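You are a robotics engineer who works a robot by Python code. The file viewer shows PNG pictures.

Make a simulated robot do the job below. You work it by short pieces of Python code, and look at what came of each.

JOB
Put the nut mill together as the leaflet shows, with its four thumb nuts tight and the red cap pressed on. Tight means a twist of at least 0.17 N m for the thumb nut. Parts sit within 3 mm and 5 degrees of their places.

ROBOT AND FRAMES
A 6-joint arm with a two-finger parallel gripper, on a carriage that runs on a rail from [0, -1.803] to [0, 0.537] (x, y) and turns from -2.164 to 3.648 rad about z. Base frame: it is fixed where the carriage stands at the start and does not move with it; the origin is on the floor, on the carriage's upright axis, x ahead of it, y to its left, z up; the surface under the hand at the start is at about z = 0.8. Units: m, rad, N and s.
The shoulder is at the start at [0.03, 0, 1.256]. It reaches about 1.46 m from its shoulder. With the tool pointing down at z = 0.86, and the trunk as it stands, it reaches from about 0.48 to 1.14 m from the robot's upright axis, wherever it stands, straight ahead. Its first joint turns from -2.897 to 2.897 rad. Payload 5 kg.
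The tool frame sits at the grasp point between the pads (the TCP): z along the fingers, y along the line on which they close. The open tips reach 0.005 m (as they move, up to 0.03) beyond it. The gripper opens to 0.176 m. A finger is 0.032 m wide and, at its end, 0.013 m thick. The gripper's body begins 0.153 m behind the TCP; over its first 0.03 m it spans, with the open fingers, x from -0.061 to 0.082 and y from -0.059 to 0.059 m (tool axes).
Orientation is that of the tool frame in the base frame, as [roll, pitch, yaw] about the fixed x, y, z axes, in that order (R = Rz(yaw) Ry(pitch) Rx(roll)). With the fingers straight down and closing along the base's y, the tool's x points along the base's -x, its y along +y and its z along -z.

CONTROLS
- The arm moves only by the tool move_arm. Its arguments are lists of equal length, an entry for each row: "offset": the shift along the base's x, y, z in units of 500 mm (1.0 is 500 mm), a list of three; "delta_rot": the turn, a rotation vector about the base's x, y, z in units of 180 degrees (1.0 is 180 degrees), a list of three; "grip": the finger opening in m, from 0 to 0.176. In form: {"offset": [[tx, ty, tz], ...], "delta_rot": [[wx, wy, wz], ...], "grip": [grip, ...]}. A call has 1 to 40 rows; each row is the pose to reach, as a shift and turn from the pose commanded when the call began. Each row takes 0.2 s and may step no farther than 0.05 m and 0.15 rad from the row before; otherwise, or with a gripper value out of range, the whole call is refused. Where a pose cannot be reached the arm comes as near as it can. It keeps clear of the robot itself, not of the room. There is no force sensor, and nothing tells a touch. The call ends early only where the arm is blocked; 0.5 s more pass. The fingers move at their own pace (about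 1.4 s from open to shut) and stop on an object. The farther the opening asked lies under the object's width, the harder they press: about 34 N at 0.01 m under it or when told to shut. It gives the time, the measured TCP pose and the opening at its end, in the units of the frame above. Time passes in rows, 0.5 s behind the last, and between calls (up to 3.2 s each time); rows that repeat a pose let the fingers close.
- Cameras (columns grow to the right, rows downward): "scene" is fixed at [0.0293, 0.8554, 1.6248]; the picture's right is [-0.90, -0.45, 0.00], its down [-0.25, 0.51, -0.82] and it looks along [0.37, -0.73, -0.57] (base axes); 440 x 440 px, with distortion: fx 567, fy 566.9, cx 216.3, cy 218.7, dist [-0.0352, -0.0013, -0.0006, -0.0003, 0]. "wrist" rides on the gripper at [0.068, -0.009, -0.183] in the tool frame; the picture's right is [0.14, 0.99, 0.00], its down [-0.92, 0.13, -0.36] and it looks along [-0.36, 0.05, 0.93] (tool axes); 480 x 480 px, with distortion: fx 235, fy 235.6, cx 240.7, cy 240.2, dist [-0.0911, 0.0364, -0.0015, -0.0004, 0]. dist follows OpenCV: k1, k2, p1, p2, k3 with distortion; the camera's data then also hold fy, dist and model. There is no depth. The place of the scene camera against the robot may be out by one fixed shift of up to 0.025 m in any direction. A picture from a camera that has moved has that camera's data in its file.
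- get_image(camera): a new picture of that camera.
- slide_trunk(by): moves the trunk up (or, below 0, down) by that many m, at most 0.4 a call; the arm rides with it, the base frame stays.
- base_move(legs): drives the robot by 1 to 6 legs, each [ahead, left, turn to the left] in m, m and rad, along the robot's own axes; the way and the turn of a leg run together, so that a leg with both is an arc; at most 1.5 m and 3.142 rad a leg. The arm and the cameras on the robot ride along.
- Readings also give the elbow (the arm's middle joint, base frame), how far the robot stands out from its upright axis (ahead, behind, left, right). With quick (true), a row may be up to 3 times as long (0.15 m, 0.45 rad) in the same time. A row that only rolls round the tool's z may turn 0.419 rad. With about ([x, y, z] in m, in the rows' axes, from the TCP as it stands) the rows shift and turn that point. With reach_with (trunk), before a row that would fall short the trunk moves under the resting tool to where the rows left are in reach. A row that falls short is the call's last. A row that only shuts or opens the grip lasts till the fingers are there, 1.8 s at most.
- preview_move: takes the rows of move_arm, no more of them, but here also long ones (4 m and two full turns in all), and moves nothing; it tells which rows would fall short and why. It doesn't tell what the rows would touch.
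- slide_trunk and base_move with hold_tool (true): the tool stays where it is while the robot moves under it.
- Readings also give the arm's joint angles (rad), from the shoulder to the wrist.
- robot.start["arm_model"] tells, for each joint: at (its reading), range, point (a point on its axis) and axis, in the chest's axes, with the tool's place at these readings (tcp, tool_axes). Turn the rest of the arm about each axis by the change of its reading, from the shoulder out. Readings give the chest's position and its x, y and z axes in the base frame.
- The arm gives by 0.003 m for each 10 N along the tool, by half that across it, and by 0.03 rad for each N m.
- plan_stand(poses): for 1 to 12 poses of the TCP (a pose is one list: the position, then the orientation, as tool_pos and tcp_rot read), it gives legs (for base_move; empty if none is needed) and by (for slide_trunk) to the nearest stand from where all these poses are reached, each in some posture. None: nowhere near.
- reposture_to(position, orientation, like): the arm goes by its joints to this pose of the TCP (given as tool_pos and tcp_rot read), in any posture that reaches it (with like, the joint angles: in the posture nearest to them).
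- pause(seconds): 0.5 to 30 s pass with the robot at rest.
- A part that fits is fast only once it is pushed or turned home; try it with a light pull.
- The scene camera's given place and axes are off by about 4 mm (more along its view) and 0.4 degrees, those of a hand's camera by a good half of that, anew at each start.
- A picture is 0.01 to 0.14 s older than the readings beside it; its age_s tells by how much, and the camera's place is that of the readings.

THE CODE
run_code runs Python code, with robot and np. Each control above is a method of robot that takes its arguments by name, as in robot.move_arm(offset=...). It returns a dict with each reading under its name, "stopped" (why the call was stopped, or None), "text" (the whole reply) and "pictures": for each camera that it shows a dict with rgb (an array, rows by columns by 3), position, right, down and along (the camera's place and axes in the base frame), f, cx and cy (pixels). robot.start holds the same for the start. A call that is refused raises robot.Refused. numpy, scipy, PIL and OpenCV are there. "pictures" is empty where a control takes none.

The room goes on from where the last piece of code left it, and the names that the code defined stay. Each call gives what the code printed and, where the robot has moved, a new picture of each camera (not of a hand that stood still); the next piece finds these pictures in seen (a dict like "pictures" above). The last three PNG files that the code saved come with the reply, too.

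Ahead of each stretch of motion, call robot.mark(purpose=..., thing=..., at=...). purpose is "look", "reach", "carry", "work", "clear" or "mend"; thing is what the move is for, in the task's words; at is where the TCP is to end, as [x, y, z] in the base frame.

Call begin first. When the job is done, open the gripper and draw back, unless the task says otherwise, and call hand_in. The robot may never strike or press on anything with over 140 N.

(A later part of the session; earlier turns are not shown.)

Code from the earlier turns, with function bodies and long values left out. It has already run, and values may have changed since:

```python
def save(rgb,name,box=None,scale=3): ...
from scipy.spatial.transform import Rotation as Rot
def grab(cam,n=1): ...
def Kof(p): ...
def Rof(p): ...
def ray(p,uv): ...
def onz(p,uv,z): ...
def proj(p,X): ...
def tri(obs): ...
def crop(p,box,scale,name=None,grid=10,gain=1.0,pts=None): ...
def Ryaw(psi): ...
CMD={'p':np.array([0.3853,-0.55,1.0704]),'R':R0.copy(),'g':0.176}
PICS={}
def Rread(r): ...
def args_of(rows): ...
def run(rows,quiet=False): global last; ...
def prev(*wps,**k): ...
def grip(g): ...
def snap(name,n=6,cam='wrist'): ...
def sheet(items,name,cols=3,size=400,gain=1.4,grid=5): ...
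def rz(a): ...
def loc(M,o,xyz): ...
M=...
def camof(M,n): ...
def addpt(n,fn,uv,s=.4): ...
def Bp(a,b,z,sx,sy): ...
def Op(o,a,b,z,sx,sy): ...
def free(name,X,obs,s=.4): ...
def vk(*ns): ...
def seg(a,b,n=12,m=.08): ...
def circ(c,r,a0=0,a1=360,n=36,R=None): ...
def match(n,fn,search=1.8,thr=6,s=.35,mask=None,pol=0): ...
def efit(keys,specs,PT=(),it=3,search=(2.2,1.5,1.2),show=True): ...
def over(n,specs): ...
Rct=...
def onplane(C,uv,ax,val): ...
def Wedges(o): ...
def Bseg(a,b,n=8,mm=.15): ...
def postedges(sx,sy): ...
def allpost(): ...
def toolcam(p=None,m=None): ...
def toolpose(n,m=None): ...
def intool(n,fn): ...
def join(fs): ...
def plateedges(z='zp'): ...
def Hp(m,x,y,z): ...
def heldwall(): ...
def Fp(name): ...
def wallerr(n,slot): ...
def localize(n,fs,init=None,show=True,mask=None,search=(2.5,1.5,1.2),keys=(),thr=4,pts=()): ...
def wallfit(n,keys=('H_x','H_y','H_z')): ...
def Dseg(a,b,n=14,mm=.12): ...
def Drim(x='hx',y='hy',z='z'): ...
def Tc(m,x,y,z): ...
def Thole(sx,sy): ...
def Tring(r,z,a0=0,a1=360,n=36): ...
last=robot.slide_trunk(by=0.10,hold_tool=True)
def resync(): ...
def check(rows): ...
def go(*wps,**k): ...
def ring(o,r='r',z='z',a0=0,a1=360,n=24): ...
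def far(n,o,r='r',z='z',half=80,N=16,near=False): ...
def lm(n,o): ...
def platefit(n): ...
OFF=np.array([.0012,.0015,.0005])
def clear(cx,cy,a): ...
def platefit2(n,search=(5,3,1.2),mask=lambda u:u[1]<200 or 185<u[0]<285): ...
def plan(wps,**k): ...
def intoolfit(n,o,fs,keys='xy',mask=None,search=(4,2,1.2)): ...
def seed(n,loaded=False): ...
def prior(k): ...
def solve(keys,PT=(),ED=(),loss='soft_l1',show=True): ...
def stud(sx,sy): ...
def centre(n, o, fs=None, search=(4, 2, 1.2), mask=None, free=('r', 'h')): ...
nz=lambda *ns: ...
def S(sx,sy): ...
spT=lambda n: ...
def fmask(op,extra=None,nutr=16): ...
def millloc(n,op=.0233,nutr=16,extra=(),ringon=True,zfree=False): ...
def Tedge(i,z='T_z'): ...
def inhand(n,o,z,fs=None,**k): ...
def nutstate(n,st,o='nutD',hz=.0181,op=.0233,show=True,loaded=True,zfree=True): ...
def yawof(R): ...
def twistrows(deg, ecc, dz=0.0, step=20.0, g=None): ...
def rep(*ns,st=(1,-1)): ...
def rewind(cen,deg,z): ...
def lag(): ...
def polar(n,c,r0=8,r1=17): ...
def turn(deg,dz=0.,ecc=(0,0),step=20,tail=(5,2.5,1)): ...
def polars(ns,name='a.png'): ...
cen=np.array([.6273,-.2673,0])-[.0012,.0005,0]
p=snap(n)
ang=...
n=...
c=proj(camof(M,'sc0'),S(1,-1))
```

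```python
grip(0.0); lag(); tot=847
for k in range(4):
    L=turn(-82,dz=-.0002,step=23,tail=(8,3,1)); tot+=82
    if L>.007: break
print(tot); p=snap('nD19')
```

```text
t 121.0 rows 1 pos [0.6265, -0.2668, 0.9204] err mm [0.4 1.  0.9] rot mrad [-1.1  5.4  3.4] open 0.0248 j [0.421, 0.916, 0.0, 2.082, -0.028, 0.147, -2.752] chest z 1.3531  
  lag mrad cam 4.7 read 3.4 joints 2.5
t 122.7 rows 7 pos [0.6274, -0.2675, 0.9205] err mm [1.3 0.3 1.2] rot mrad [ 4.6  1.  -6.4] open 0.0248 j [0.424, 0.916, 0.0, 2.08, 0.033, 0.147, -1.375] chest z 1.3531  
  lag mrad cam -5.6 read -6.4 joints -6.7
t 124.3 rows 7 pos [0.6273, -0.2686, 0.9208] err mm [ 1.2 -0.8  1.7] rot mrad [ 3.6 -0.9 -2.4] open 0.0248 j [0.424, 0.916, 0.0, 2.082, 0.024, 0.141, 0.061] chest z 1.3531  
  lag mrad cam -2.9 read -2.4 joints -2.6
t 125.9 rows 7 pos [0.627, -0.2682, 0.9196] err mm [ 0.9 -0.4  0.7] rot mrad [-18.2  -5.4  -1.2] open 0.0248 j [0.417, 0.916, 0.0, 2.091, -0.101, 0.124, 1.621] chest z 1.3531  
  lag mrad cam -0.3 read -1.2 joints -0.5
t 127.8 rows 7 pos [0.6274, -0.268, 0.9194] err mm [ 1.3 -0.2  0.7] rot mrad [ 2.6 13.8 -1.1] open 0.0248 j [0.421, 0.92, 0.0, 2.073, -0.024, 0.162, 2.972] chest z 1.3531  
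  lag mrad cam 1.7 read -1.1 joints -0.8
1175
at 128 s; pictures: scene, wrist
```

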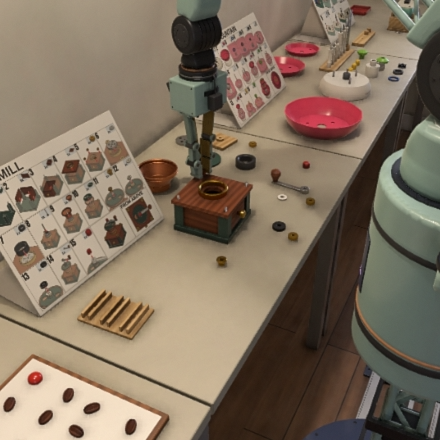

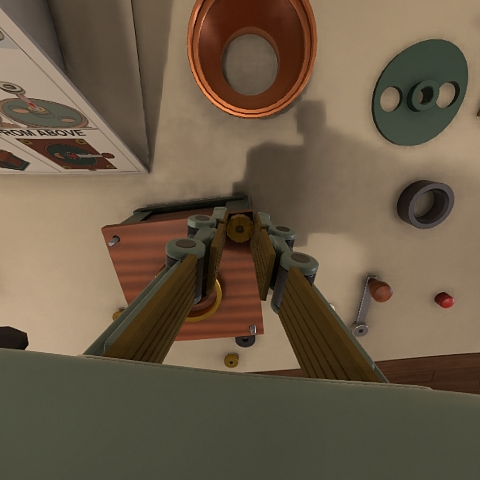

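```python
rewind(cen,326,.919)
def nuttop(n,xy,st):
    seed(n,True); op=PICS[n]['read']['opening']; efit(vk(n),[(n,join([Tedge(i) for i in range(4)]+[Tring('T_ri','T_zr')]),dict(mask=fmask(op)))],search=(2.5,1.5,1.2),show=False)
    t,R=toolpose(n); X=np.array([xy[0],xy[1],.902]); M['nutX_x'],M['nutX_y'],M['nutX_z']=X; M['nutX_r']=.0124
    efit(['nutX_x','nutX_y'],[(n,far(n,'nutX',half=55,N=24))],search=(3,2,1.2),show=False)
    C=camof(M,n); d=(Fp('nutX')(M)-X); u=np.array(C['position'])-Fp('nutX')(M); h=np.linalg.norm(u[:2]); 
    print(n,'nut top z %.1f'%(1e3*(X[2]-(d[:2]@u[:2])/h*u[2]/h)),'side %.2f'%(1e3*np.cross(u/h,d)[2]),'tool-nut',(t-X)*1e3)
n='nD20'; p=snap(n); PICS['s_nD20']=grab('scene',16)
for n in ('nD19','nD20'): nuttop(n,(.6273,-.2673),(1,-1))
c=proj(camof(M,'sc0'),S(1,-1))
sheet([(PICS[n],c,10) for n in ('s_nD5','s_nD18','s_nD20')]+[(PICS[n],(240,228),9) for n in ('nD18','nD19','nD20')],'b.png',cols=3,size=500,gain=1.8)
```

```text
t 128.3 rows 1 pos [0.6271, -0.268, 0.9194] err mm [ 1.  -0.2  0.7] rot mrad [-2.5  0.6  2.9] open 0.0356 j [0.421, 0.918, 0.0, 2.084, -0.031, 0.14, 2.978] chest z 1.3531  
t 132.6 rows 16 pos [0.6269, -0.2666, 0.918] err mm [ 0.8  1.2 -1. ] rot mrad [-0.2  6.1  2.3] open 0.0358 j [0.421, 0.92, 0.0, 2.08, -0.03, 0.147, -2.716] chest z 1.3531  
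nD19 nut top z 900.2 side -0.23 tool-nut [ 0.4388  0.2194 16.6087]
nD20 nut top z 899.6 side 0.08 tool-nut [ 0.1534 -0.2767 15.7801]
at 133 s; pictures: scene, wrist, b.png
```

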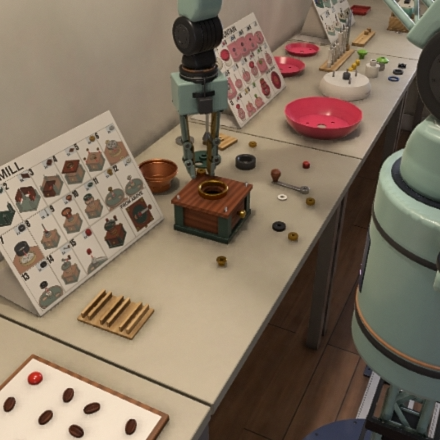

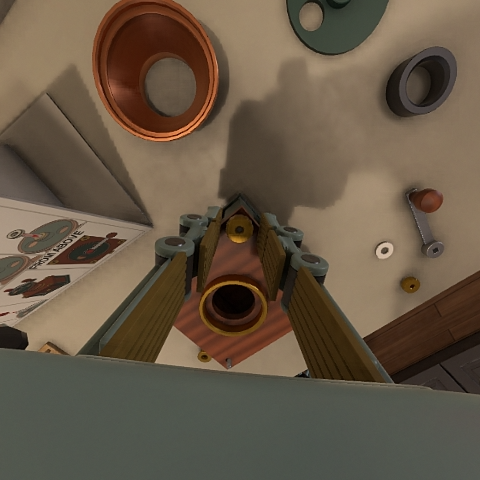

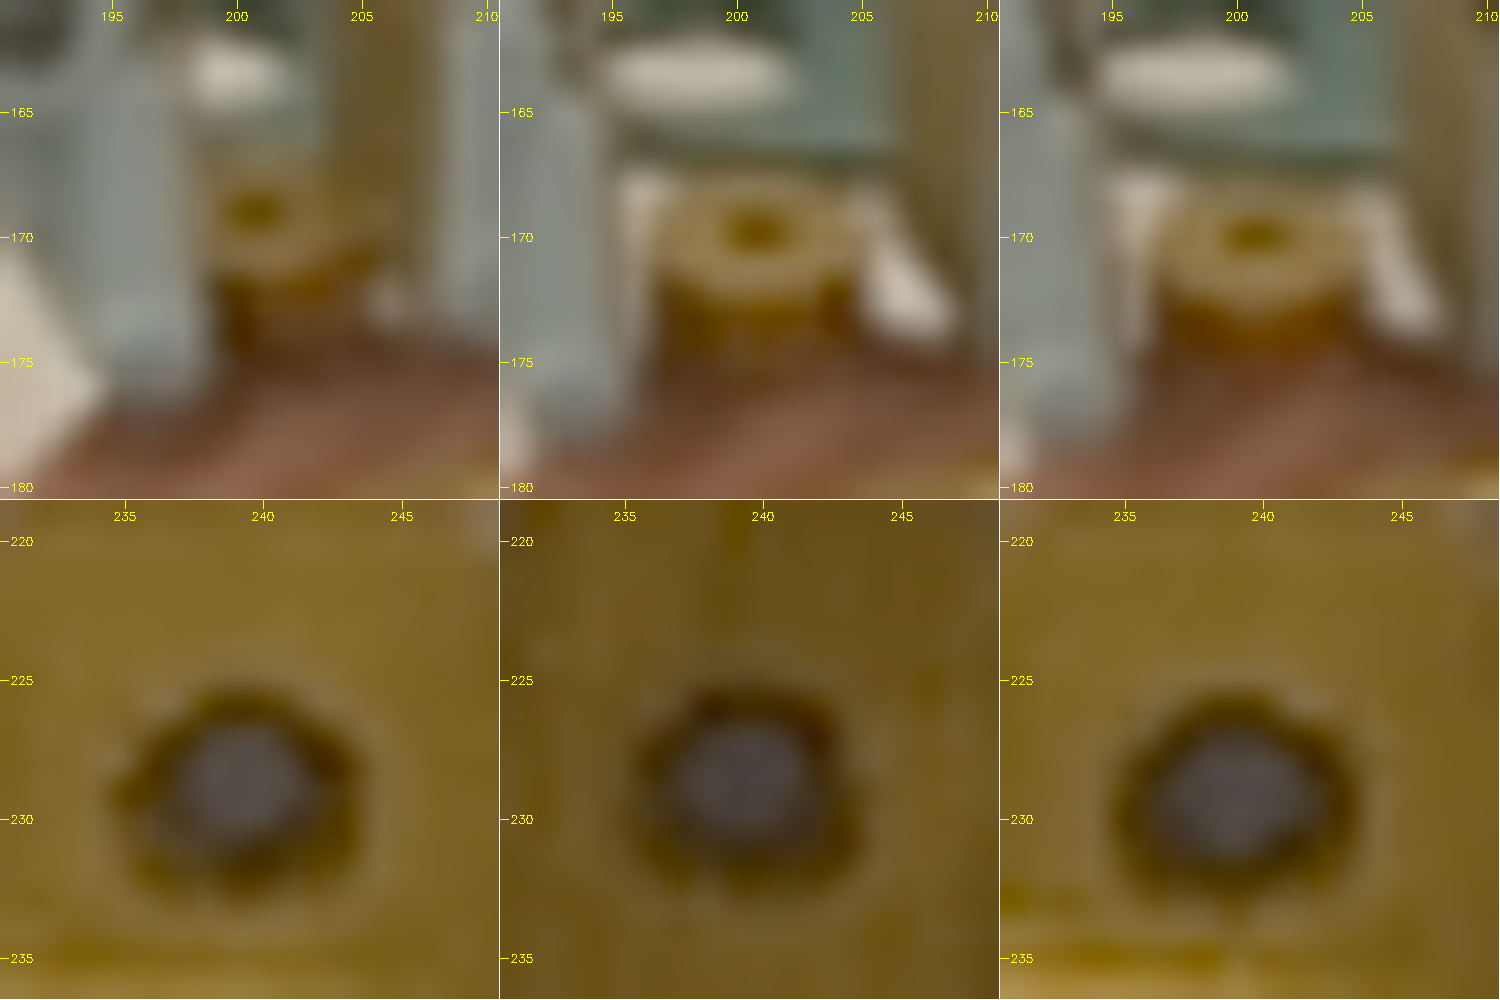

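```python
grip(0.0); lag()
for k in range(4):
    L=turn(-81,dz=-.0002,step=23,tail=(8,3,1)); tot+=81
    if L>.007: break
print(tot); p=snap('nD21')
```

```text
t 133.4 rows 1 pos [0.6269, -0.2665, 0.918] err mm [ 0.8  1.3 -1. ] rot mrad [-0.9  5.4  1.3] open 0.0249 j [0.421, 0.92, 0.0, 2.08, -0.026, 0.145, -2.717] chest z 1.3531  
  lag mrad cam 1.8 read 1.3 joints 0.4
t 135.0 rows 6 pos [0.6272, -0.2666, 0.9178] err mm [ 1.1  1.2 -1. ] rot mrad [6.8 0.5 1. ] open 0.0249 j [0.424, 0.92, 0.0, 2.08, 0.03, 0.145, -1.361] chest z 1.3531  
  lag mrad cam 0.9 read 1.0 joints -0.3
t 136.5 rows 6 pos [0.6252, -0.2685, 0.9184] err mm [-0.9 -0.7 -0.2] rot mrad [ 7.1 -2.8 -1.5] open 0.0246 j [0.426, 0.92, 0.0, 2.082, 0.054, 0.141, 0.028] chest z 1.3531  
  lag mrad cam -0.3 read -1.5 joints -1.3
t 138.7 rows 6 pos [0.626, -0.2697, 0.9161] err mm [-0.1 -1.9 -2.3] rot mrad [-1.  -5.6 -3.7] open 0.0239 j [0.422, 0.92, 0.0, 2.087, 0.002, 0.129, 1.499] chest z 1.353  
  lag mrad cam -1.9 read -3.7 joints -3.1
t 140.4 rows 6 pos [0.6262, -0.2698, 0.916] err mm [ 0.1 -2.  -2.2] rot mrad [-0.3 12.3  2. ] open 0.0239 j [0.421, 0.922, 0.0, 2.077, -0.03, 0.152, 2.941] chest z 1.3531  
  lag mrad cam 3.7 read 2.0 joints 1.2
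1499
at 140 s; pictures: scene, wrist
```

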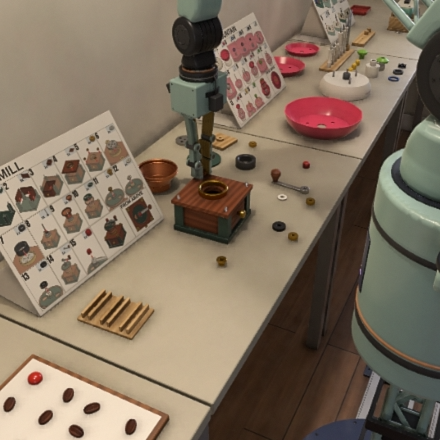

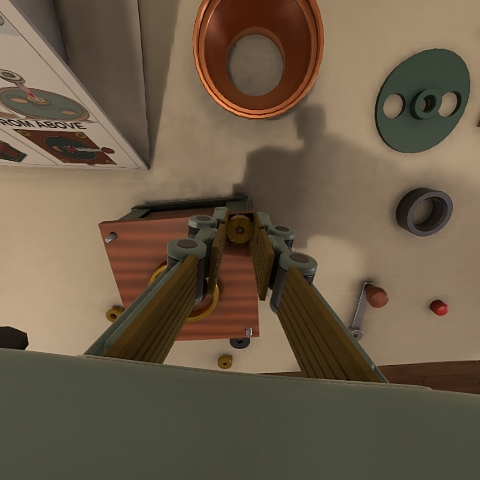

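```python
nuttop('nD21',(.6273,-.2673),(1,-1))
for n in ('nD7','nD10','nD17','nD19','nD21'): nuttop(n,(.6273,-.2673),(1,-1))
sheet([(PICS[n],(240,225),20) for n in ('nD7','nD10','nD17','nD19','nD21')]+[(grab('scene',12),c,20)],'b.png',cols=3,size=500,gain=1.8)
```

```text
nD21 nut top z 899.3 side 0.14 tool-nut [ 0.5533  0.0477 14.1079]
nD7 nut top z 903.8 side -0.24 tool-nut [-1.0623  0.0412 18.9959]
nD10 nut top z 902.6 side -0.36 tool-nut [-0.2723 -0.063  16.2714]
nD17 nut top z 901.6 side 0.04 tool-nut [ 0.8956  0.1485 16.7884]
nD19 nut top z 900.2 side -0.23 tool-nut [ 0.4388  0.2194 16.6087]
nD21 nut top z 899.3 side 0.14 tool-nut [ 0.5533  0.0477 14.1079]
at 140 s; pictures: b.png
```

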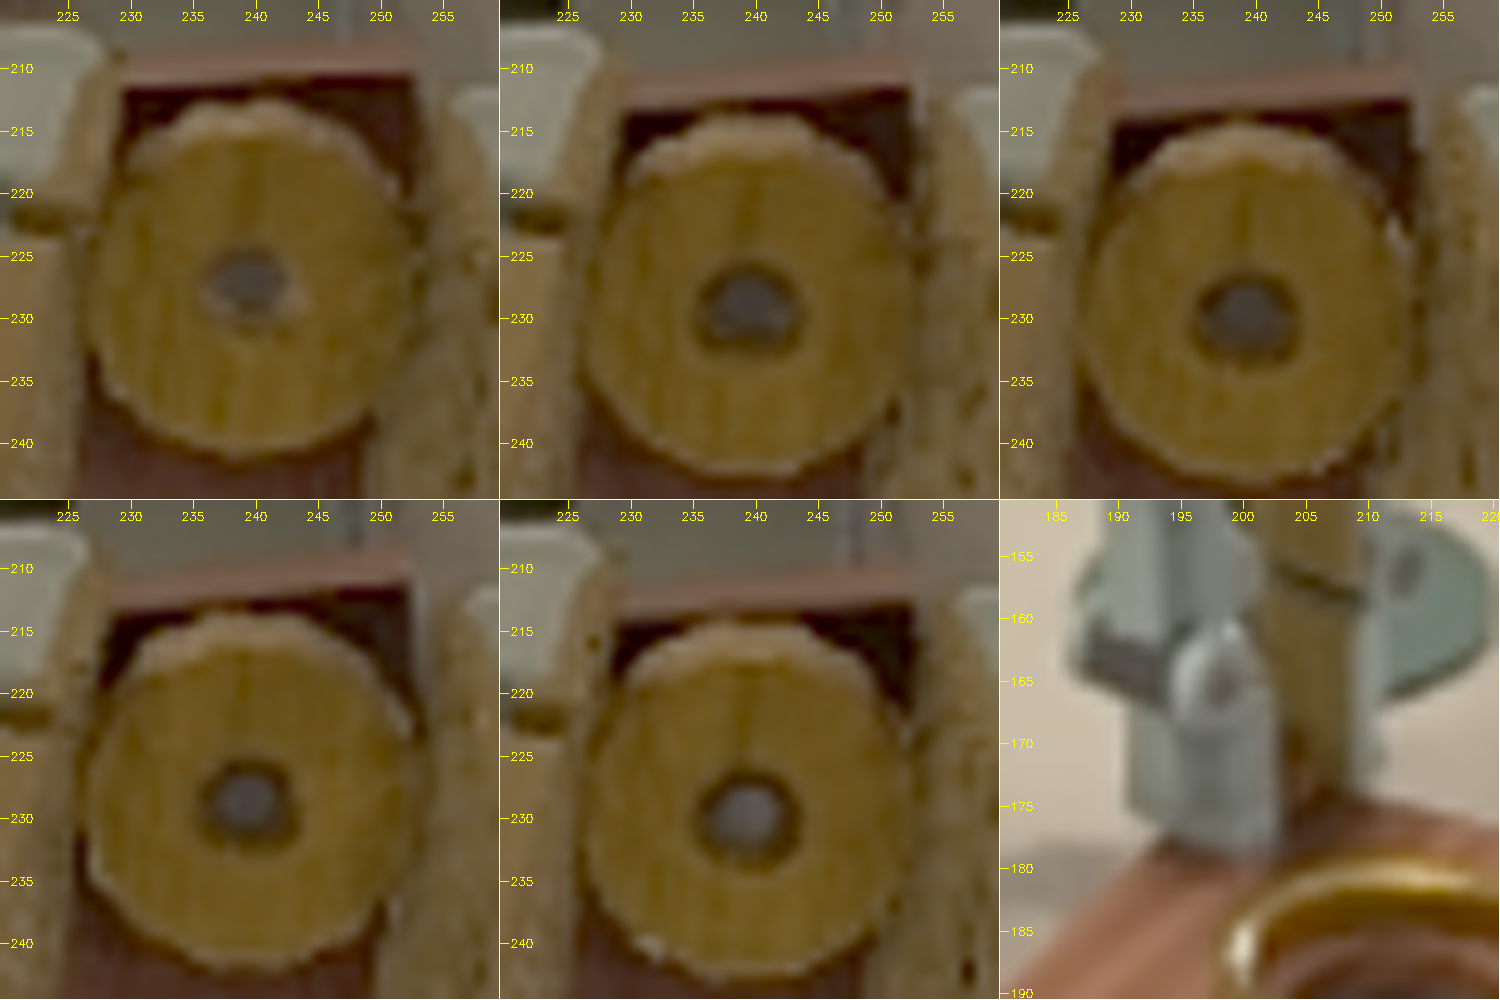

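```python
rewind(cen,324,.919)
grip(0.0); lag()
for k in range(4):
    L=turn(-81,dz=-.0002,step=23,tail=(8,3,1)); tot+=81
    if L>.007: break
print(tot); p=snap('nD22'); nuttop('nD22',(.6273,-.2673),(1,-1))
```

```text
t 142.0 rows 1 pos [0.6263, -0.2682, 0.9192] err mm [ 0.2 -0.4  1. ] rot mrad [-1.   8.3  2. ] open 0.0354 j [0.421, 0.92, 0.0, 2.079, -0.033, 0.147, 2.944] chest z 1.3531  
t 146.2 rows 16 pos [0.6259, -0.2687, 0.9202] err mm [-0.2 -0.9  1.2] rot mrad [-4.4  9.1  2.3] open 0.0354 j [0.421, 0.918, 0.0, 2.082, -0.037, 0.145, -2.707] chest z 1.3531  
t 147.0 rows 1 pos [0.6246, -0.2677, 0.9192] err mm [-1.5  0.1  0.2] rot mrad [-3.8  4.1  2.3] open 0.0235 j [0.421, 0.918, 0.0, 2.082, -0.033, 0.145, -2.71] chest z 1.3531  
  lag mrad cam 2.0 read 2.3 joints 0.4
t 148.7 rows 6 pos [0.6256, -0.2677, 0.9196] err mm [-0.5  0.1  0.8] rot mrad [ 2.   4.2 11. ] open 0.0235 j [0.422, 0.918, 0.0, 2.08, -0.005, 0.147, -1.337] chest z 1.3531  
  lag mrad cam 14.3 read 11.0 joints 12.4
1580
nD22 nut top z 897.8 side 0.23 tool-nut [ 0.5449  0.0119 16.9582]
at 149 s; pictures: scene, wrist
```

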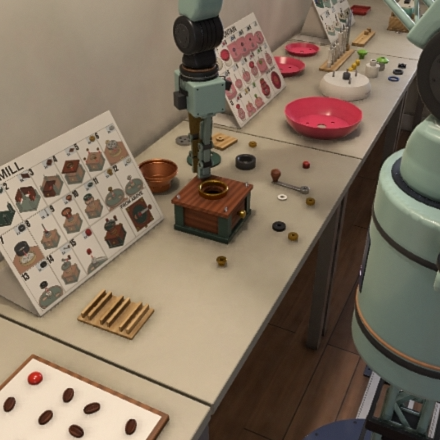

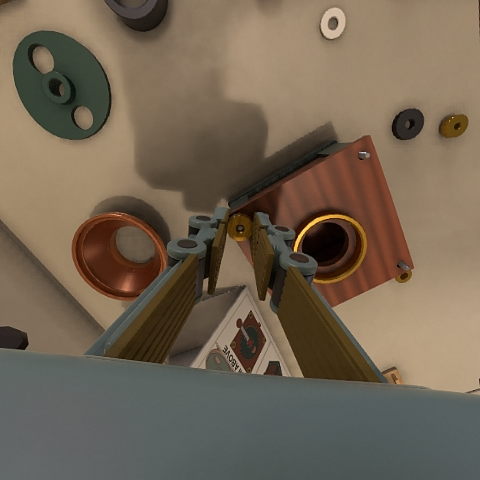

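```python
robot.mark(purpose='clear',thing='thumb nut',at=[CMD['p'][0],CMD['p'][1],.945])
grip(.042); lag()
z0=last['chest position'][2]
last=robot.slide_trunk(by=0.026); print(last['text'])
CMD['p']=CMD['p']+[0,0,last['chest position'][2]-z0]
n='nD23'; p=snap(n); print(np.array(last['tool_pos'])-CMD['p'])
tg=Fp('nutC')(M)*[1,1,0]+[0,0,.848]-OFF
w=[dict(p=[CMD['p'][0]-.02,CMD['p'][1],.955]),dict(p=[.43,-.24,.945],yaw=115),dict(p=tg+[.012,-.006,.025],yaw=126),dict(p=tg,v=.02)]
print(check(plan(w,rad=.02)))
```

```text
t 149.2 rows 1 pos [0.6256, -0.2704, 0.9204] err mm [-0.5 -2.6  1.6] rot mrad [2.2 2.8 1. ] open 0.0425 j [0.424, 0.918, 0.0, 2.082, -0.002, 0.143, -1.333] chest z 1.3531  
  lag mrad cam 2.2 read 1.0 joints 3.4
time: 150.2
tool_pos: [0.6268, -0.2682, 0.9451]
tcp_rot: [3.14, -0.002, -2.233]
opening: 0.0425
joint angles: [0.424, 0.915, 0.0, 2.082, -0.003, 0.148, -1.33]
elbow: [0.5224, -0.2238, 1.7398]
trunk travel left (down, up): [-0.346, 0.004]
robot x, y, heading: [0.0016, -0.0017, -0.001]
stands out: [0.698, 0.247, 0.767, 2.033]
chest position: [-0.0004, 0.0003, 1.3756]
chest axes: [[1.0, 0.0, 0.0001], [0.0, 1.0, 0.0], [-0.0001, 0.0, 1.0]]
[ 0.0007 -0.0004  0.0038]
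True
at 150 s; pictures: scene, wrist
```

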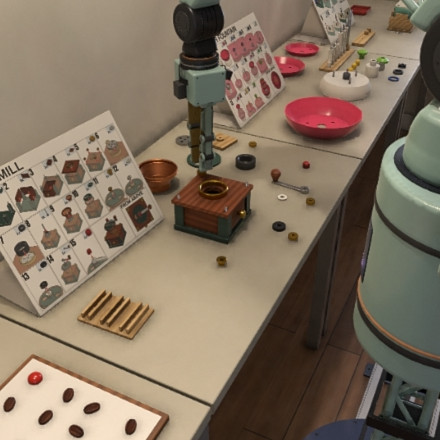

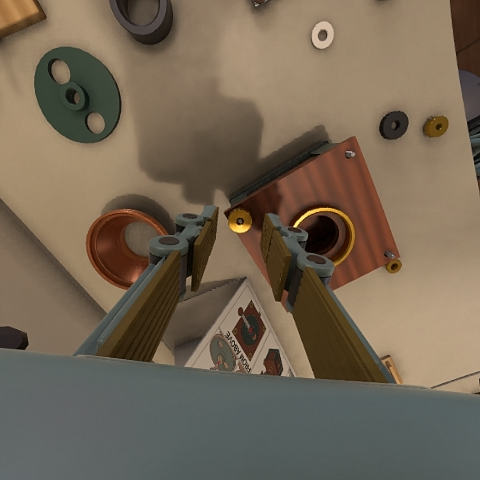

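```python
CMD['p'][2]=.9448
robot.mark(purpose='reach',thing='thumb nut',at=[tg[0],tg[1],.8325])
go(*w,rad=.02)
n='nC1'; p=snap(n); seed(n); M['nutC_z']=.8135; M['nutC_r']=.0122; M['nutC_h']=.004
d,q,pts=centre(n,'nutC')
sheet([(p,(240,225),40,pts),(grab('scene',4),(290,225),35)],'a.png',cols=2,size=600)
```

```text
t 153.6 rows 15 pos [0.3578, -0.2267, 0.8487] err mm [0.7 0.3 1.2] rot mrad [ 0.7  2.5 -5.5] open 0.0425 j [0.604, 1.145, 0.0, 2.557, 0.003, -0.56, -2.803] chest z 1.3757  
rms 0.83 n 32 nutC_x=356.4±0.1, nutC_y=-226.4±0.1, nutC_r=12.2±0.1, nutC_h=3.1±0.1
nutC in tool mm [-0.3011  2.3368 34.5729] world delta [ -2.1245  -1.1008 -34.5704] tool [ 0.3585 -0.2253  0.8481]
at 154 s; pictures: scene, wrist, a.png
```

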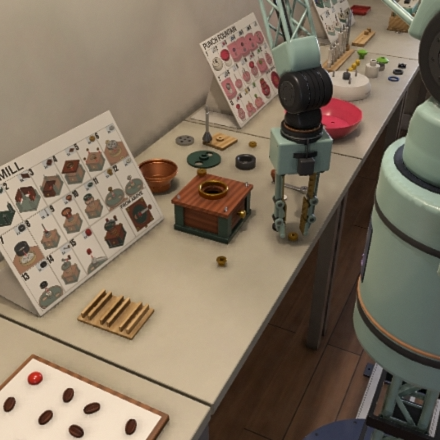

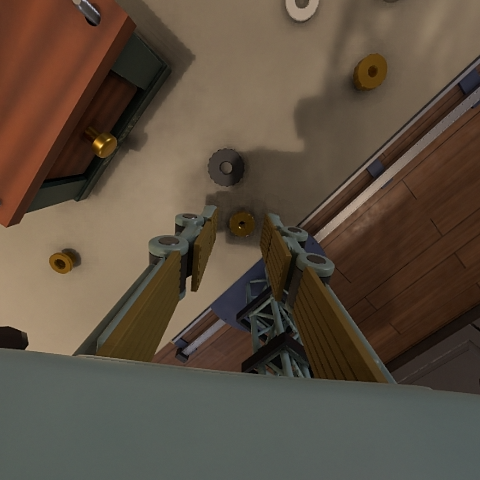

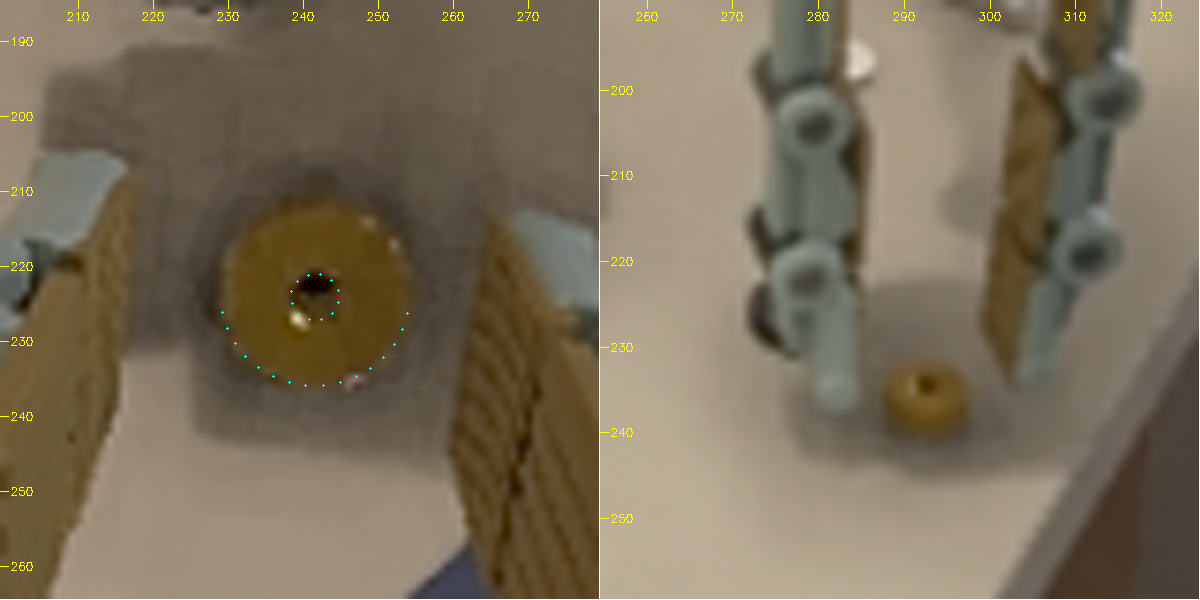

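```python
for o in 'ABC': M[f'nut{o}_z']=.8127; M[f'nut{o}_r']=.0122; M[f'nut{o}_h']=.004
def centre(n,o,fs=None,search=(4,2,1.2),mask=None,free=('r','h')):
    keep={o+'_'+k:M[o+'_'+k] for k in free}
    sp=[(n,join(fs or lm(n,o)),dict(mask=mask))]; efit([o+'_x',o+'_y']+list(keep),sp,search=search,show=False); pts=over(n,sp); fr={k:round(M[k]*1e3,1) for k in keep}; M.update(keep)
    t,R=toolpose(n); X=Fp(o)(M); q=(X-t)@R; print(o,'in tool mm',(q*1e3).round(2),'world delta',((X-t)*1e3).round(2),'tool',t,fr)
    return X-t,q,pts
def nutc(n,o): return centre(n,o,[far(n,o,half=85,N=30)],free=())
d,q,pts=nutc('nC1','nutC')
tg=CMD['p']+d*[1,1,0]; tg[2]=.8315
go(dict(p=tg,v=.012)); grip(0.0)
n='nC2'; p=snap(n); seed(n); d,hand,pts=nutc(n,'nutC')
st=(-1,1); yw=146; tg=S(*st)-Ryaw(yw)@(hand*[1,1,0]); tg[2]=.934; tg-=OFF
robot.mark(purpose='carry',thing='thumb nut',at=[tg[0],tg[1],.922])
c=CMD['p'].copy()
go(dict(p=c+[0,0,.012],v=.015),dict(p=[.395,-.225,.89]),dict(p=[.44,-.195,.945]),dict(p=tg+[0,0,.014],yaw=yw),dict(p=tg,v=.01),rad=.012)
def hover(n,o,st,hz):
    p=snap(n); seed(n); sp=millloc(n,p['read']['opening'])
    t,R=toolpose(n); X=t+R@np.array([0,0,hz]); M[o+'_x'],M[o+'_y'],M[o+'_z']=X
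    d,q,pts=nutc(n,o); bot=t+R@(q+[0,0,.010]); print('nut bottom - stud top mm',(bot-S(*st))*1e3,'tool-cmd',(t-CMD['p'])*1e3)
    sheet([(p,(240,260),125,over(n,sp)),(p,(240,220),30,np.vstack([pts,over(n,sp)])),(grab('scene',6),proj(camof(M,'sc0'),S(*st)),18)],'a.png',cols=3,size=550)
    return bot-S(*st),q
e,q=hover('nC3','nutC',st,hand[2])
```

```text
nutC in tool mm [-0.67  2.3  35.37] world delta [ -2.31  -0.78 -35.37] tool [ 0.3585 -0.2253  0.8481] {}
t 154.7 rows 3 pos [0.3547, -0.2279, 0.832] err mm [-0.1 -0.2  0.5] rot mrad [ 0.1  3.3 -5.5] open 0.0425 j [0.611, 1.176, 0.0, 2.543, 0.005, -0.576, -2.81] chest z 1.3757  
t 155.6 rows 1 pos [0.3546, -0.228, 0.8319] err mm [-0.2 -0.3  0.4] rot mrad [ 0.7  2.5 -5.5] open 0.0248 j [0.611, 1.176, 0.0, 2.543, 0.003, -0.578, -2.81] chest z 1.3757  
nutC in tool mm [-0.34  0.15 19.17] world delta [ -0.36   0.2  -19.17] tool [ 0.3559 -0.226   0.8319] {}
t 158.1 rows 10 pos [0.4972, -0.148, 0.9334] err mm [-0.9 -1.1 -0.1] rot mrad [-5.8  1.5 -0.6] open 0.0248 j [0.305, 0.916, 0.0, 2.433, 0.017, -0.208, -2.869] chest z 1.3757  
rms 0.95 n 139 
nutC in tool mm [ 0.07  0.31 19.17] world delta [ -0.14  -0.35 -19.17] tool [ 0.4988 -0.147   0.9339] {}
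nut bottom - stud top mm [-0.2848 -2.0505  5.7988] tool-cmd [ 0.6981 -0.0942  0.4157]
at 158 s; pictures: scene, wrist, a.png
```

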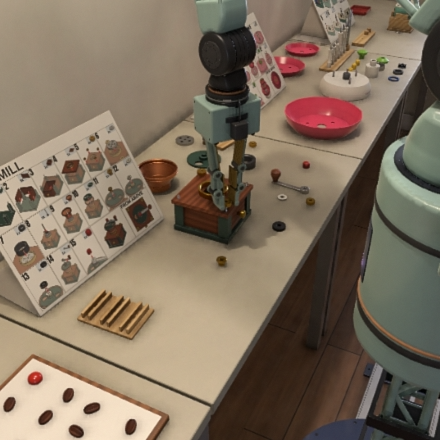

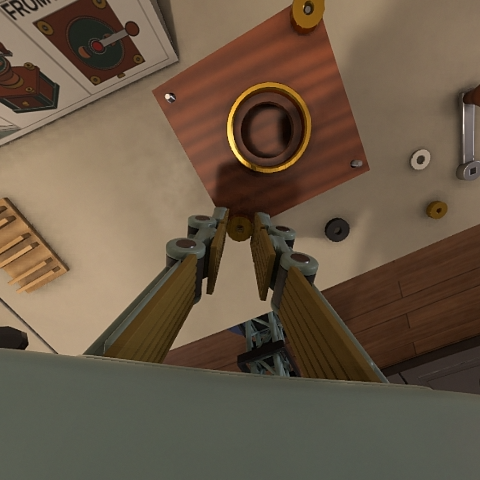

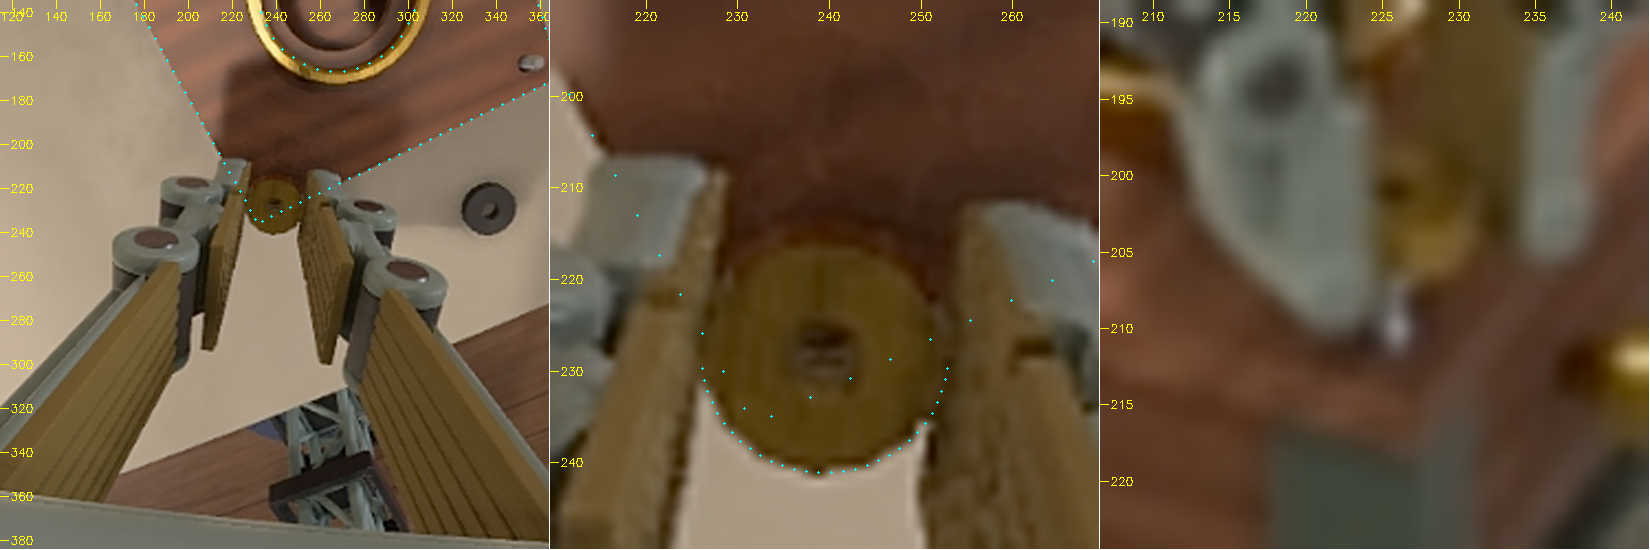

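```python
n='nC3'; Bk={k:M[k] for k in ('B_x','B_y','B_a')}
for n_,sts in (('nC3',[(1,1),(-1,-1)]),('nD23',[(-1,-1),(-1,1)]),('nD22',[(-1,-1),(-1,1)]),('nD11',[(-1,-1),(-1,1),(1,1)])):
    if n_=='nD23': seed(n_,True); millloc(n_,.042)
    for s_ in sts:
        M['nutX_x'],M['nutX_y'],M['nutX_z']=S(*s_); M['nutX_r']=.0021
        efit(['nutX_x','nutX_y'],[(n_,ring('nutX',n=16))],search=(1.5,1.2,1),show=False); print(n_,s_,((Fp('nutX')(M)-S(*s_))*1e3).round(2))
robot.mark(purpose='carry',thing='thumb nut',at=[CMD['p'][0],CMD['p'][1],.922])
c=CMD['p']-e*[1,1,0]*.85
go(dict(p=c+[0,0,-.003],v=.003),dict(p=c+[0,0,-.012],v=.003),rad=.001)
e,q=hover('nC4','nutC',st,hand[2])
```

```text
nC3 (1, 1) [ 0.41 -0.31  0.  ]
nC3 (-1, -1) [-0.54 -1.31  0.  ]
rms 0.84 n 114 
nD23 (-1, -1) [-0.66 -0.67  0.  ]
nD23 (-1, 1) [-0.13 -0.44  0.  ]
nD22 (-1, -1) [-0.51 -0.66  0.  ]
nD22 (-1, 1) [ 0.06 -0.23  0.  ]
nD11 (-1, -1) [-0.46 -0.46  0.  ]
nD11 (-1, 1) [-0.16 -0.16  0.  ]
nD11 (1, 1) [ 0.18 -0.4   0.  ]
t 159.3 rows 5 pos [0.4971, -0.1462, 0.9251] err mm [-1.2 -1.1  3.6] rot mrad [-6.3  4.2 -0.6] open 0.0248 j [0.298, 0.934, 0.0, 2.426, 0.026, -0.216, -2.873] chest z 1.3758  
rms 1.36 n 140 
nutC in tool mm [-0.06  0.57 19.17] world delta [ -0.47  -0.63 -19.17] tool [ 0.4998 -0.1451  0.9235] {}
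nut bottom - stud top mm [ 0.3715 -0.5731 -4.5856] tool-cmd [ 1.4911 -0.0093  2.0295]
at 159 s; pictures: scene, wrist, a.png
```

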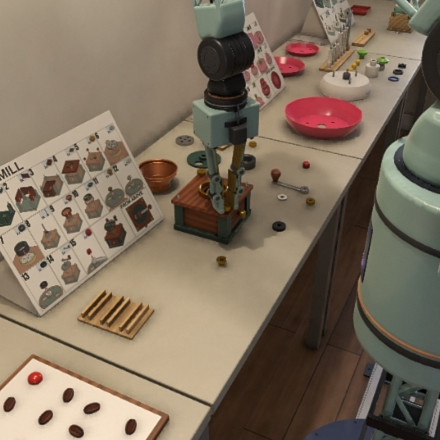

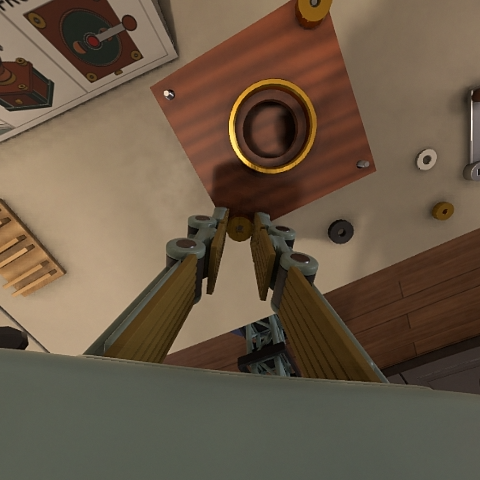

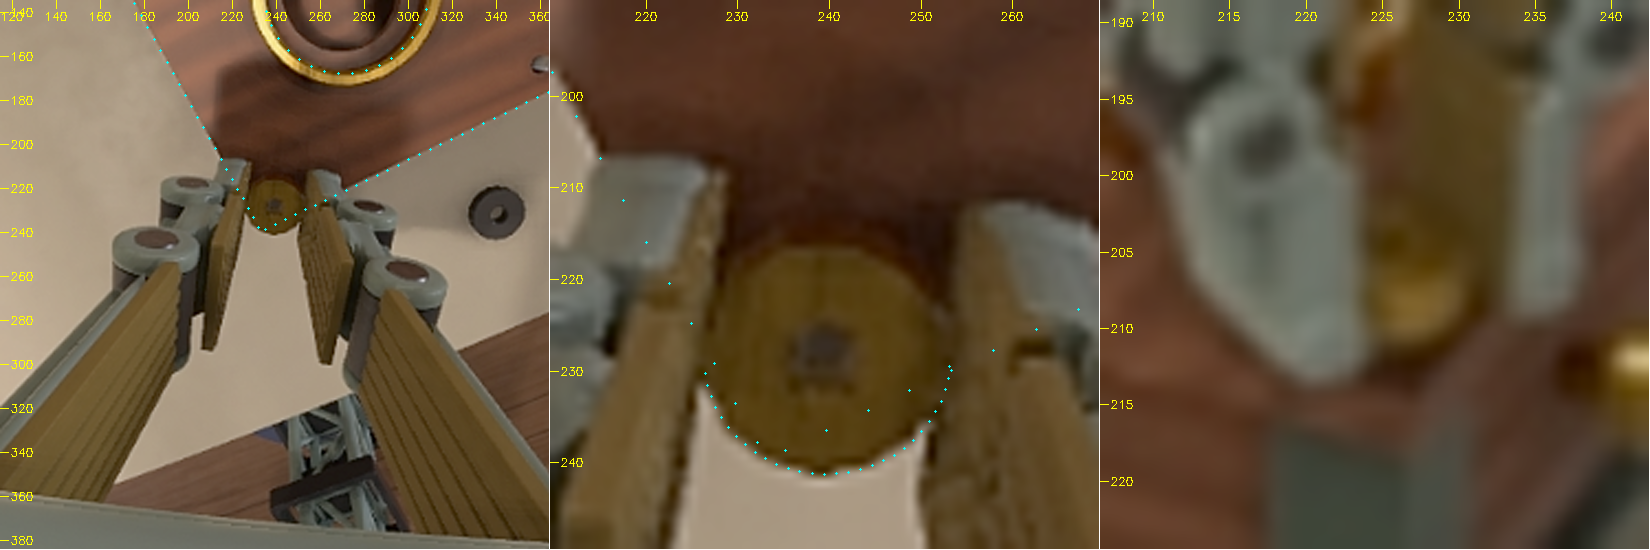

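```python
def lag(show=True):
    p=grab('wrist',1); a=Rot.from_matrix(Rof(p)@Rct.T@CMD['R'].T).as_rotvec()[2]; b=Rot.from_matrix(Rread(last)@CMD['R'].T).as_rotvec()[2]
    j=last['joint angles']; yj=-(j[0]+j[6]+j[4]*np.cos(j[5])); c=(yj-np.radians(yawof(CMD['R']))+np.pi)%(2*np.pi)-np.pi
    if show: print('  lag mrad cam %.1f read %.1f joints %.1f'%(a*1e3,b*1e3,c*1e3))
    return (a+b+c)/3
def rollrows(p0,R0_,p1,deg,g,step=23.5,head=(12,),tail=(8,2)):
    a=abs(deg)-sum(tail)-sum(head); N=max(1,int(np.ceil(a/step))); s=np.r_[head,np.full(N,a/N),tail]; f=np.cumsum(s)/s.sum()
    return [(p0+(p1-p0)*k,rz(np.radians(deg*k))@R0_,g) for k in f]
def stroke(back,fwd,z,cen=None,dz=-.0009,tail=(8,2)):
    p=CMD['p'].copy(); R=CMD['R']; rows=[]
    if back:
        q=p.copy(); q[2]=z
        if cen is not None: q[:2]=cen[:2]
        rows=[(p,R,.035)]+rollrows(p,R,q,back,.035,tail=(10,)); p,R=rows[-1][:2]; rows.append((p,R,0.0))
    rows+=rollrows(p,R,p+[0,0,dz],-fwd,0.0,tail=tail)
    assert len(rows)<=40 and check(rows); run(rows); return lag()
robot.mark(purpose='work',thing='thumb nut',at=[CMD['p'][0],CMD['p'][1],.919])
tot=328; L=stroke(0,328,0,dz=0)
def nutlook(n,st,xy=None):
    p=snap(n,4); nuttop(n,S(*st)[:2]+[0,-.0004] if xy is None else xy,st); print('  tool-cmd',((toolpose(n)[0]-CMD['p'])*1e3).round(1))
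nutlook('nC5',st)
L=stroke(328,328,.9225); tot+=328; nutlook('nC6',st)
```

```text
t 163.7 rows 17 pos [0.4984, -0.1467, 0.9227] err mm [ 0.1 -1.6  1.2] rot mrad [-5.6  0.2  0.9] open 0.0242 j [0.3, 0.937, 0.0, 2.428, 0.019, -0.223, 2.857] chest z 1.3757  
  lag mrad cam 2.2 read 0.9 joints 1.0
nC5 nut top z 903.1 side 0.26 tool-nut [ 0.4818  0.6704 20.9799]
  tool-cmd [1.1 0.1 1.5]
t 173.6 rows 35 pos [0.4978, -0.1448, 0.9238] err mm [-0.5  0.3  2.2] rot mrad [-3.4  5.1 -4.1] open 0.0247 j [0.298, 0.939, 0.0, 2.424, 0.026, -0.216, 2.855] chest z 1.3757  
  lag mrad cam -1.0 read -4.1 joints -1.9
nC6 nut top z 902.5 side 0.36 tool-nut [ 0.5267  0.6327 20.056 ]
  tool-cmd [1.1 0.1 0.5]
at 174 s; pictures: scene, wrist
```

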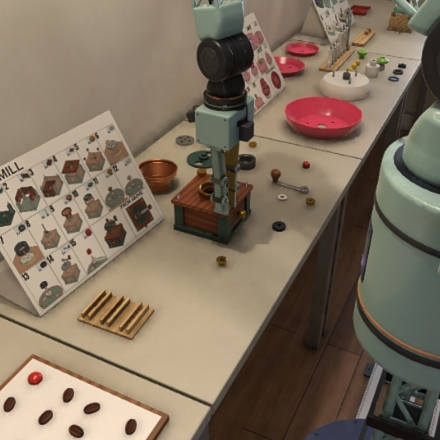

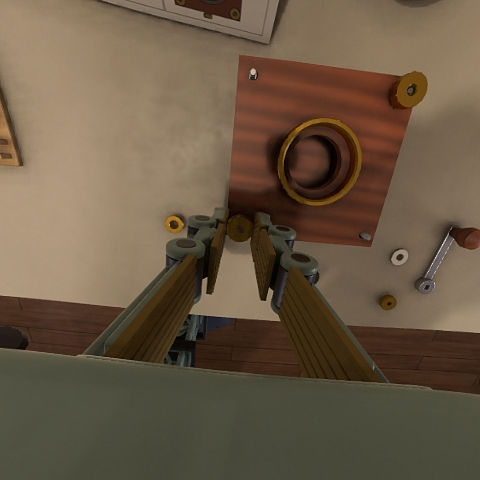

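```python
def finish(tag,st,tot,zs=(.9215,.9205),zlast=.9197):
    for z in zs:
        L=stroke(328,328,z); tot+=328; nutlook(f'{tag}{tot}',st)
        if L>.008: print('tight at',tot); return tot
    L=stroke(328,150,zlast,dz=-.0004,tail=(8,3,1)); tot+=150
    for k in range(4):
        if L>.008: break
        L=turn(-44,dz=-.0001,step=18,tail=(6,2,1)); tot+=44
    nutlook(f'{tag}{tot}',st); print('total',tot,'lag',L); return tot
tot=finish('nC',st,tot)
```

```text
t 183.3 rows 35 pos [0.4991, -0.146, 0.9207] err mm [ 0.8 -0.9  0.1] rot mrad [-4.6  1.2 -8.1] open 0.0233 j [0.298, 0.941, 0.0, 2.426, 0.023, -0.225, 2.866] chest z 1.3757  
  lag mrad cam -9.0 read -8.1 joints -9.9
nC984 nut top z 901.4 side 0.05 tool-nut [ 0.1039  0.7183 18.8663]
  tool-cmd [0.7 0.1 0.3]
t 192.9 rows 35 pos [0.4979, -0.1461, 0.9197] err mm [-0.4 -1.   0.1] rot mrad [-5.4  4.2 -5.1] open 0.0233 j [0.298, 0.944, 0.0, 2.424, 0.026, -0.223, 2.859] chest z 1.3757  
  lag mrad cam -6.4 read -5.1 joints -5.9
nC1312 nut top z 899.8 side 0.25 tool-nut [-0.5395  0.7585 17.5293]
  tool-cmd [ 0.1  0.2 -0.1]
t 200.8 rows 28 pos [0.4993, -0.1463, 0.921] err mm [ 1.  -1.2  1.7] rot mrad [ 4.   5.7 -1.8] open 0.0233 j [0.302, 0.942, 0.0, 2.419, 0.003, -0.215, -0.232] chest z 1.3757  
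  lag mrad cam -1.9 read -1.8 joints -3.1
t 202.1 rows 5 pos [0.4989, -0.1469, 0.92] err mm [ 0.6 -1.8  0.8] rot mrad [-2.7 -6.   7.2] open 0.0233 j [0.304, 0.944, 0.0, 2.428, 0.002, -0.237, 0.524] chest z 1.3757  
  lag mrad cam 6.8 read 7.2 joints 7.8
t 203.4 rows 5 pos [0.4981, -0.1468, 0.9183] err mm [-0.2 -1.7 -0.8] rot mrad [ 1.7 -8.7  5.1] open 0.0233 j [0.305, 0.944, 0.0, 2.429, -0.017, -0.241, 1.312] chest z 1.3757  
  lag mrad cam 5.0 read 5.1 joints 5.2
t 204.6 rows 5 pos [0.4987, -0.1449, 0.9201] err mm [0.4 0.2 1.1] rot mrad [-6.8  1.8 14.1] open 0.0233 j [0.298, 0.944, 0.0, 2.424, 0.028, -0.229, 2.035] chest z 1.3757  
  lag mrad cam 12.1 read 14.1 joints 13.4
nC1594 nut top z 898.0 side 0.26 tool-nut [-0.3405  0.4651 17.2043]
  tool-cmd [ 0.3 -0.1  0.2]
total 1594 lag 0.013177066352716621
at 205 s; pictures: scene, wrist
```

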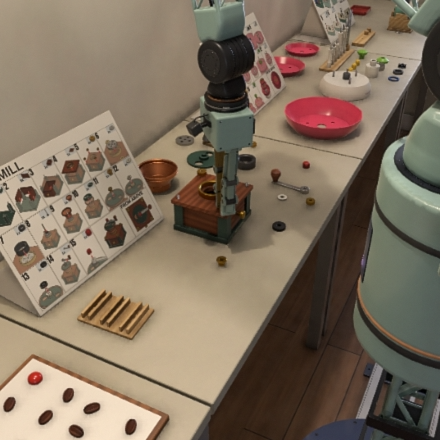

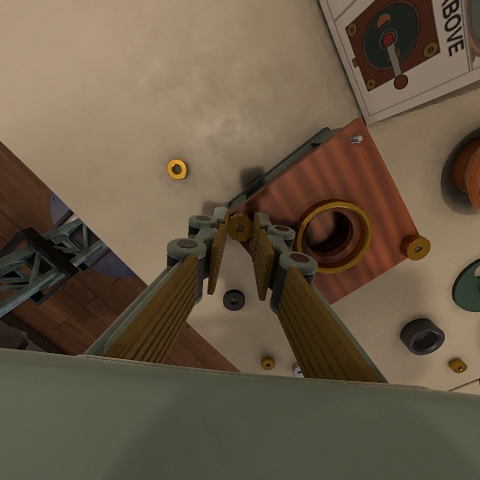

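```python
robot.mark(purpose='clear',thing='thumb nut',at=[CMD['p'][0],CMD['p'][1],.955])
grip(.042); lag(); print(yawof(CMD['R']))
for o in ('washer','nutB'): print(o,Fp(o)(M))
X=[onz(camof(M,'w2c'),uv,z) for uv,z in [((107.5,50),.812),((97,130),.835)]]; print('crank eye, knob',X)
```

```text
t 205.3 rows 1 pos [0.4997, -0.147, 0.9184] err mm [ 1.4 -1.9 -0.6] rot mrad [-4.  -2.5 -0.9] open 0.0414 j [0.3, 0.944, 0.0, 2.424, 0.014, -0.229, 2.061] chest z 1.3757  
  lag mrad cam -0.8 read -0.9 joints -1.0
-136.0
washer [ 0.4476 -0.3864  0.8068]
nutB [ 0.3703 -0.3934  0.8127]
crank eye, knob [array([ 0.4042, -0.4448,  0.812 ]), array([ 0.4933, -0.4498,  0.835 ])]
at 205 s; pictures: scene, wrist
```

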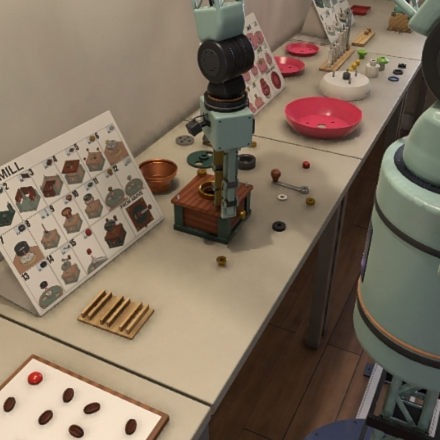

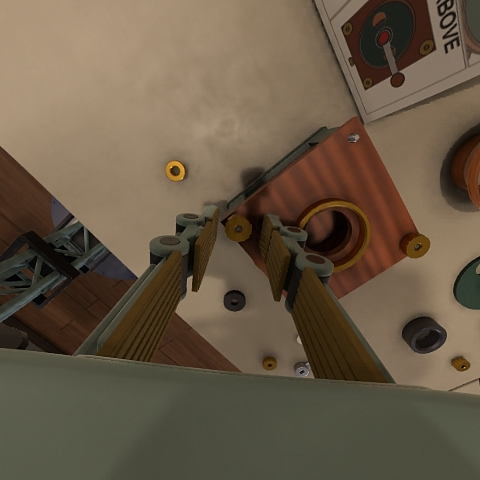

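```python
def picknut(o,tag,yaw,via=()):
    tg=Fp(o)(M)*[1,1,0]+[0,0,.85]-OFF; c=CMD['p'].copy()
    robot.mark(purpose='reach',thing='thumb nut',at=[tg[0],tg[1],.832])
    go(dict(p=[c[0],c[1],.955]),*via,dict(p=tg+[0,0,.035],yaw=yaw,w=.148),dict(p=tg,v=.025),rad=.02)
    n=tag+'1'; snap(n); seed(n); d,q,pts=nutc(n,o); print('  tool-cmd',(toolpose(n)[0]-CMD['p'])*1e3)
    assert np.linalg.norm(d[:2])<.006
    tg=CMD['p']+d*[1,1,0]; tg[2]=.8315
    go(dict(p=tg,v=.012)); grip(0.0); assert .022<last['opening']<.0265
    n=tag+'2'; snap(n); seed(n); d,hand,pts=nutc(n,o); return hand
hand=picknut('nutB','nB',5,via=[dict(p=[.42,-.30,.95],yaw=-45,w=.148)])
st=(-1,-1); yw=134; SB=S(*st)+[-.0005,-.0006,0]
tg=SB-Ryaw(yw)@(hand*[1,1,0]); tg[2]=.934; tg-=[.0008,.0004,.0005]
robot.mark(purpose='carry',thing='thumb nut',at=[tg[0],tg[1],.922])
c=CMD['p'].copy()
go(dict(p=c+[0,0,.025],v=.02),dict(p=[.41,-.36,.945],yaw=60,w=.148),dict(p=tg+[0,0,.014],yaw=yw-3,w=.148),dict(p=tg,yaw=yw,v=.01),rad=.015)
e,q=hover('nB3','nutB',st,hand[2]); e=e+S(*st)-SB; print(e*1e3)
```

```text
t 210.0 rows 21 pos [0.3696, -0.3953, 0.8505] err mm [ 0.5 -0.4  1. ] rot mrad [ 8.2  4.7 -4.7] open 0.0414 j [0.862, 1.065, 0.0, 2.311, -0.005, -0.225, -0.941] chest z 1.3757  
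nutB in tool mm [ 0.6   0.16 37.83] world delta [ -0.8    0.37 -37.82] tool [ 0.3704 -0.3937  0.8505] {}
  tool-cmd [1.3067 1.1702 1.0228]
t 210.9 rows 3 pos [0.3682, -0.3962, 0.8322] err mm [-0.1 -1.7  0.7] rot mrad [ 6.2  4.5 -4.7] open 0.0414 j [0.864, 1.098, 0.0, 2.297, -0.005, -0.246, -0.944] chest z 1.3757  
t 211.7 rows 1 pos [0.3684, -0.3962, 0.8322] err mm [ 0.1 -1.7  0.7] rot mrad [ 6.2  4.5 -4.7] open 0.024 j [0.864, 1.098, 0.0, 2.297, -0.003, -0.248, -0.944] chest z 1.3757  
nutB in tool mm [-0.38  0.51 19.19] world delta [  0.25   0.64 -19.18] tool [ 0.3696 -0.3937  0.8319] {}
t 216.2 rows 20 pos [0.5005, -0.2719, 0.9349] err mm [-1.1 -0.9  1.4] rot mrad [-1.8 -2.5 -3.1] open 0.024 j [0.524, 0.909, 0.0, 2.32, 0.019, -0.087, -2.876] chest z 1.3757  
rms 1.48 n 122 
nutB in tool mm [-0.3   0.16 19.18] world delta [ -0.26  -0.06 -19.18] tool [ 0.5031 -0.2711  0.934 ] {}
nut bottom - stud top mm [ 0.5331 -1.143   5.8263] tool-cmd [ 1.4312 -0.0846  0.4609]
[ 1.0331 -0.543   5.8263]
at 216 s; pictures: scene, wrist, a.png
```

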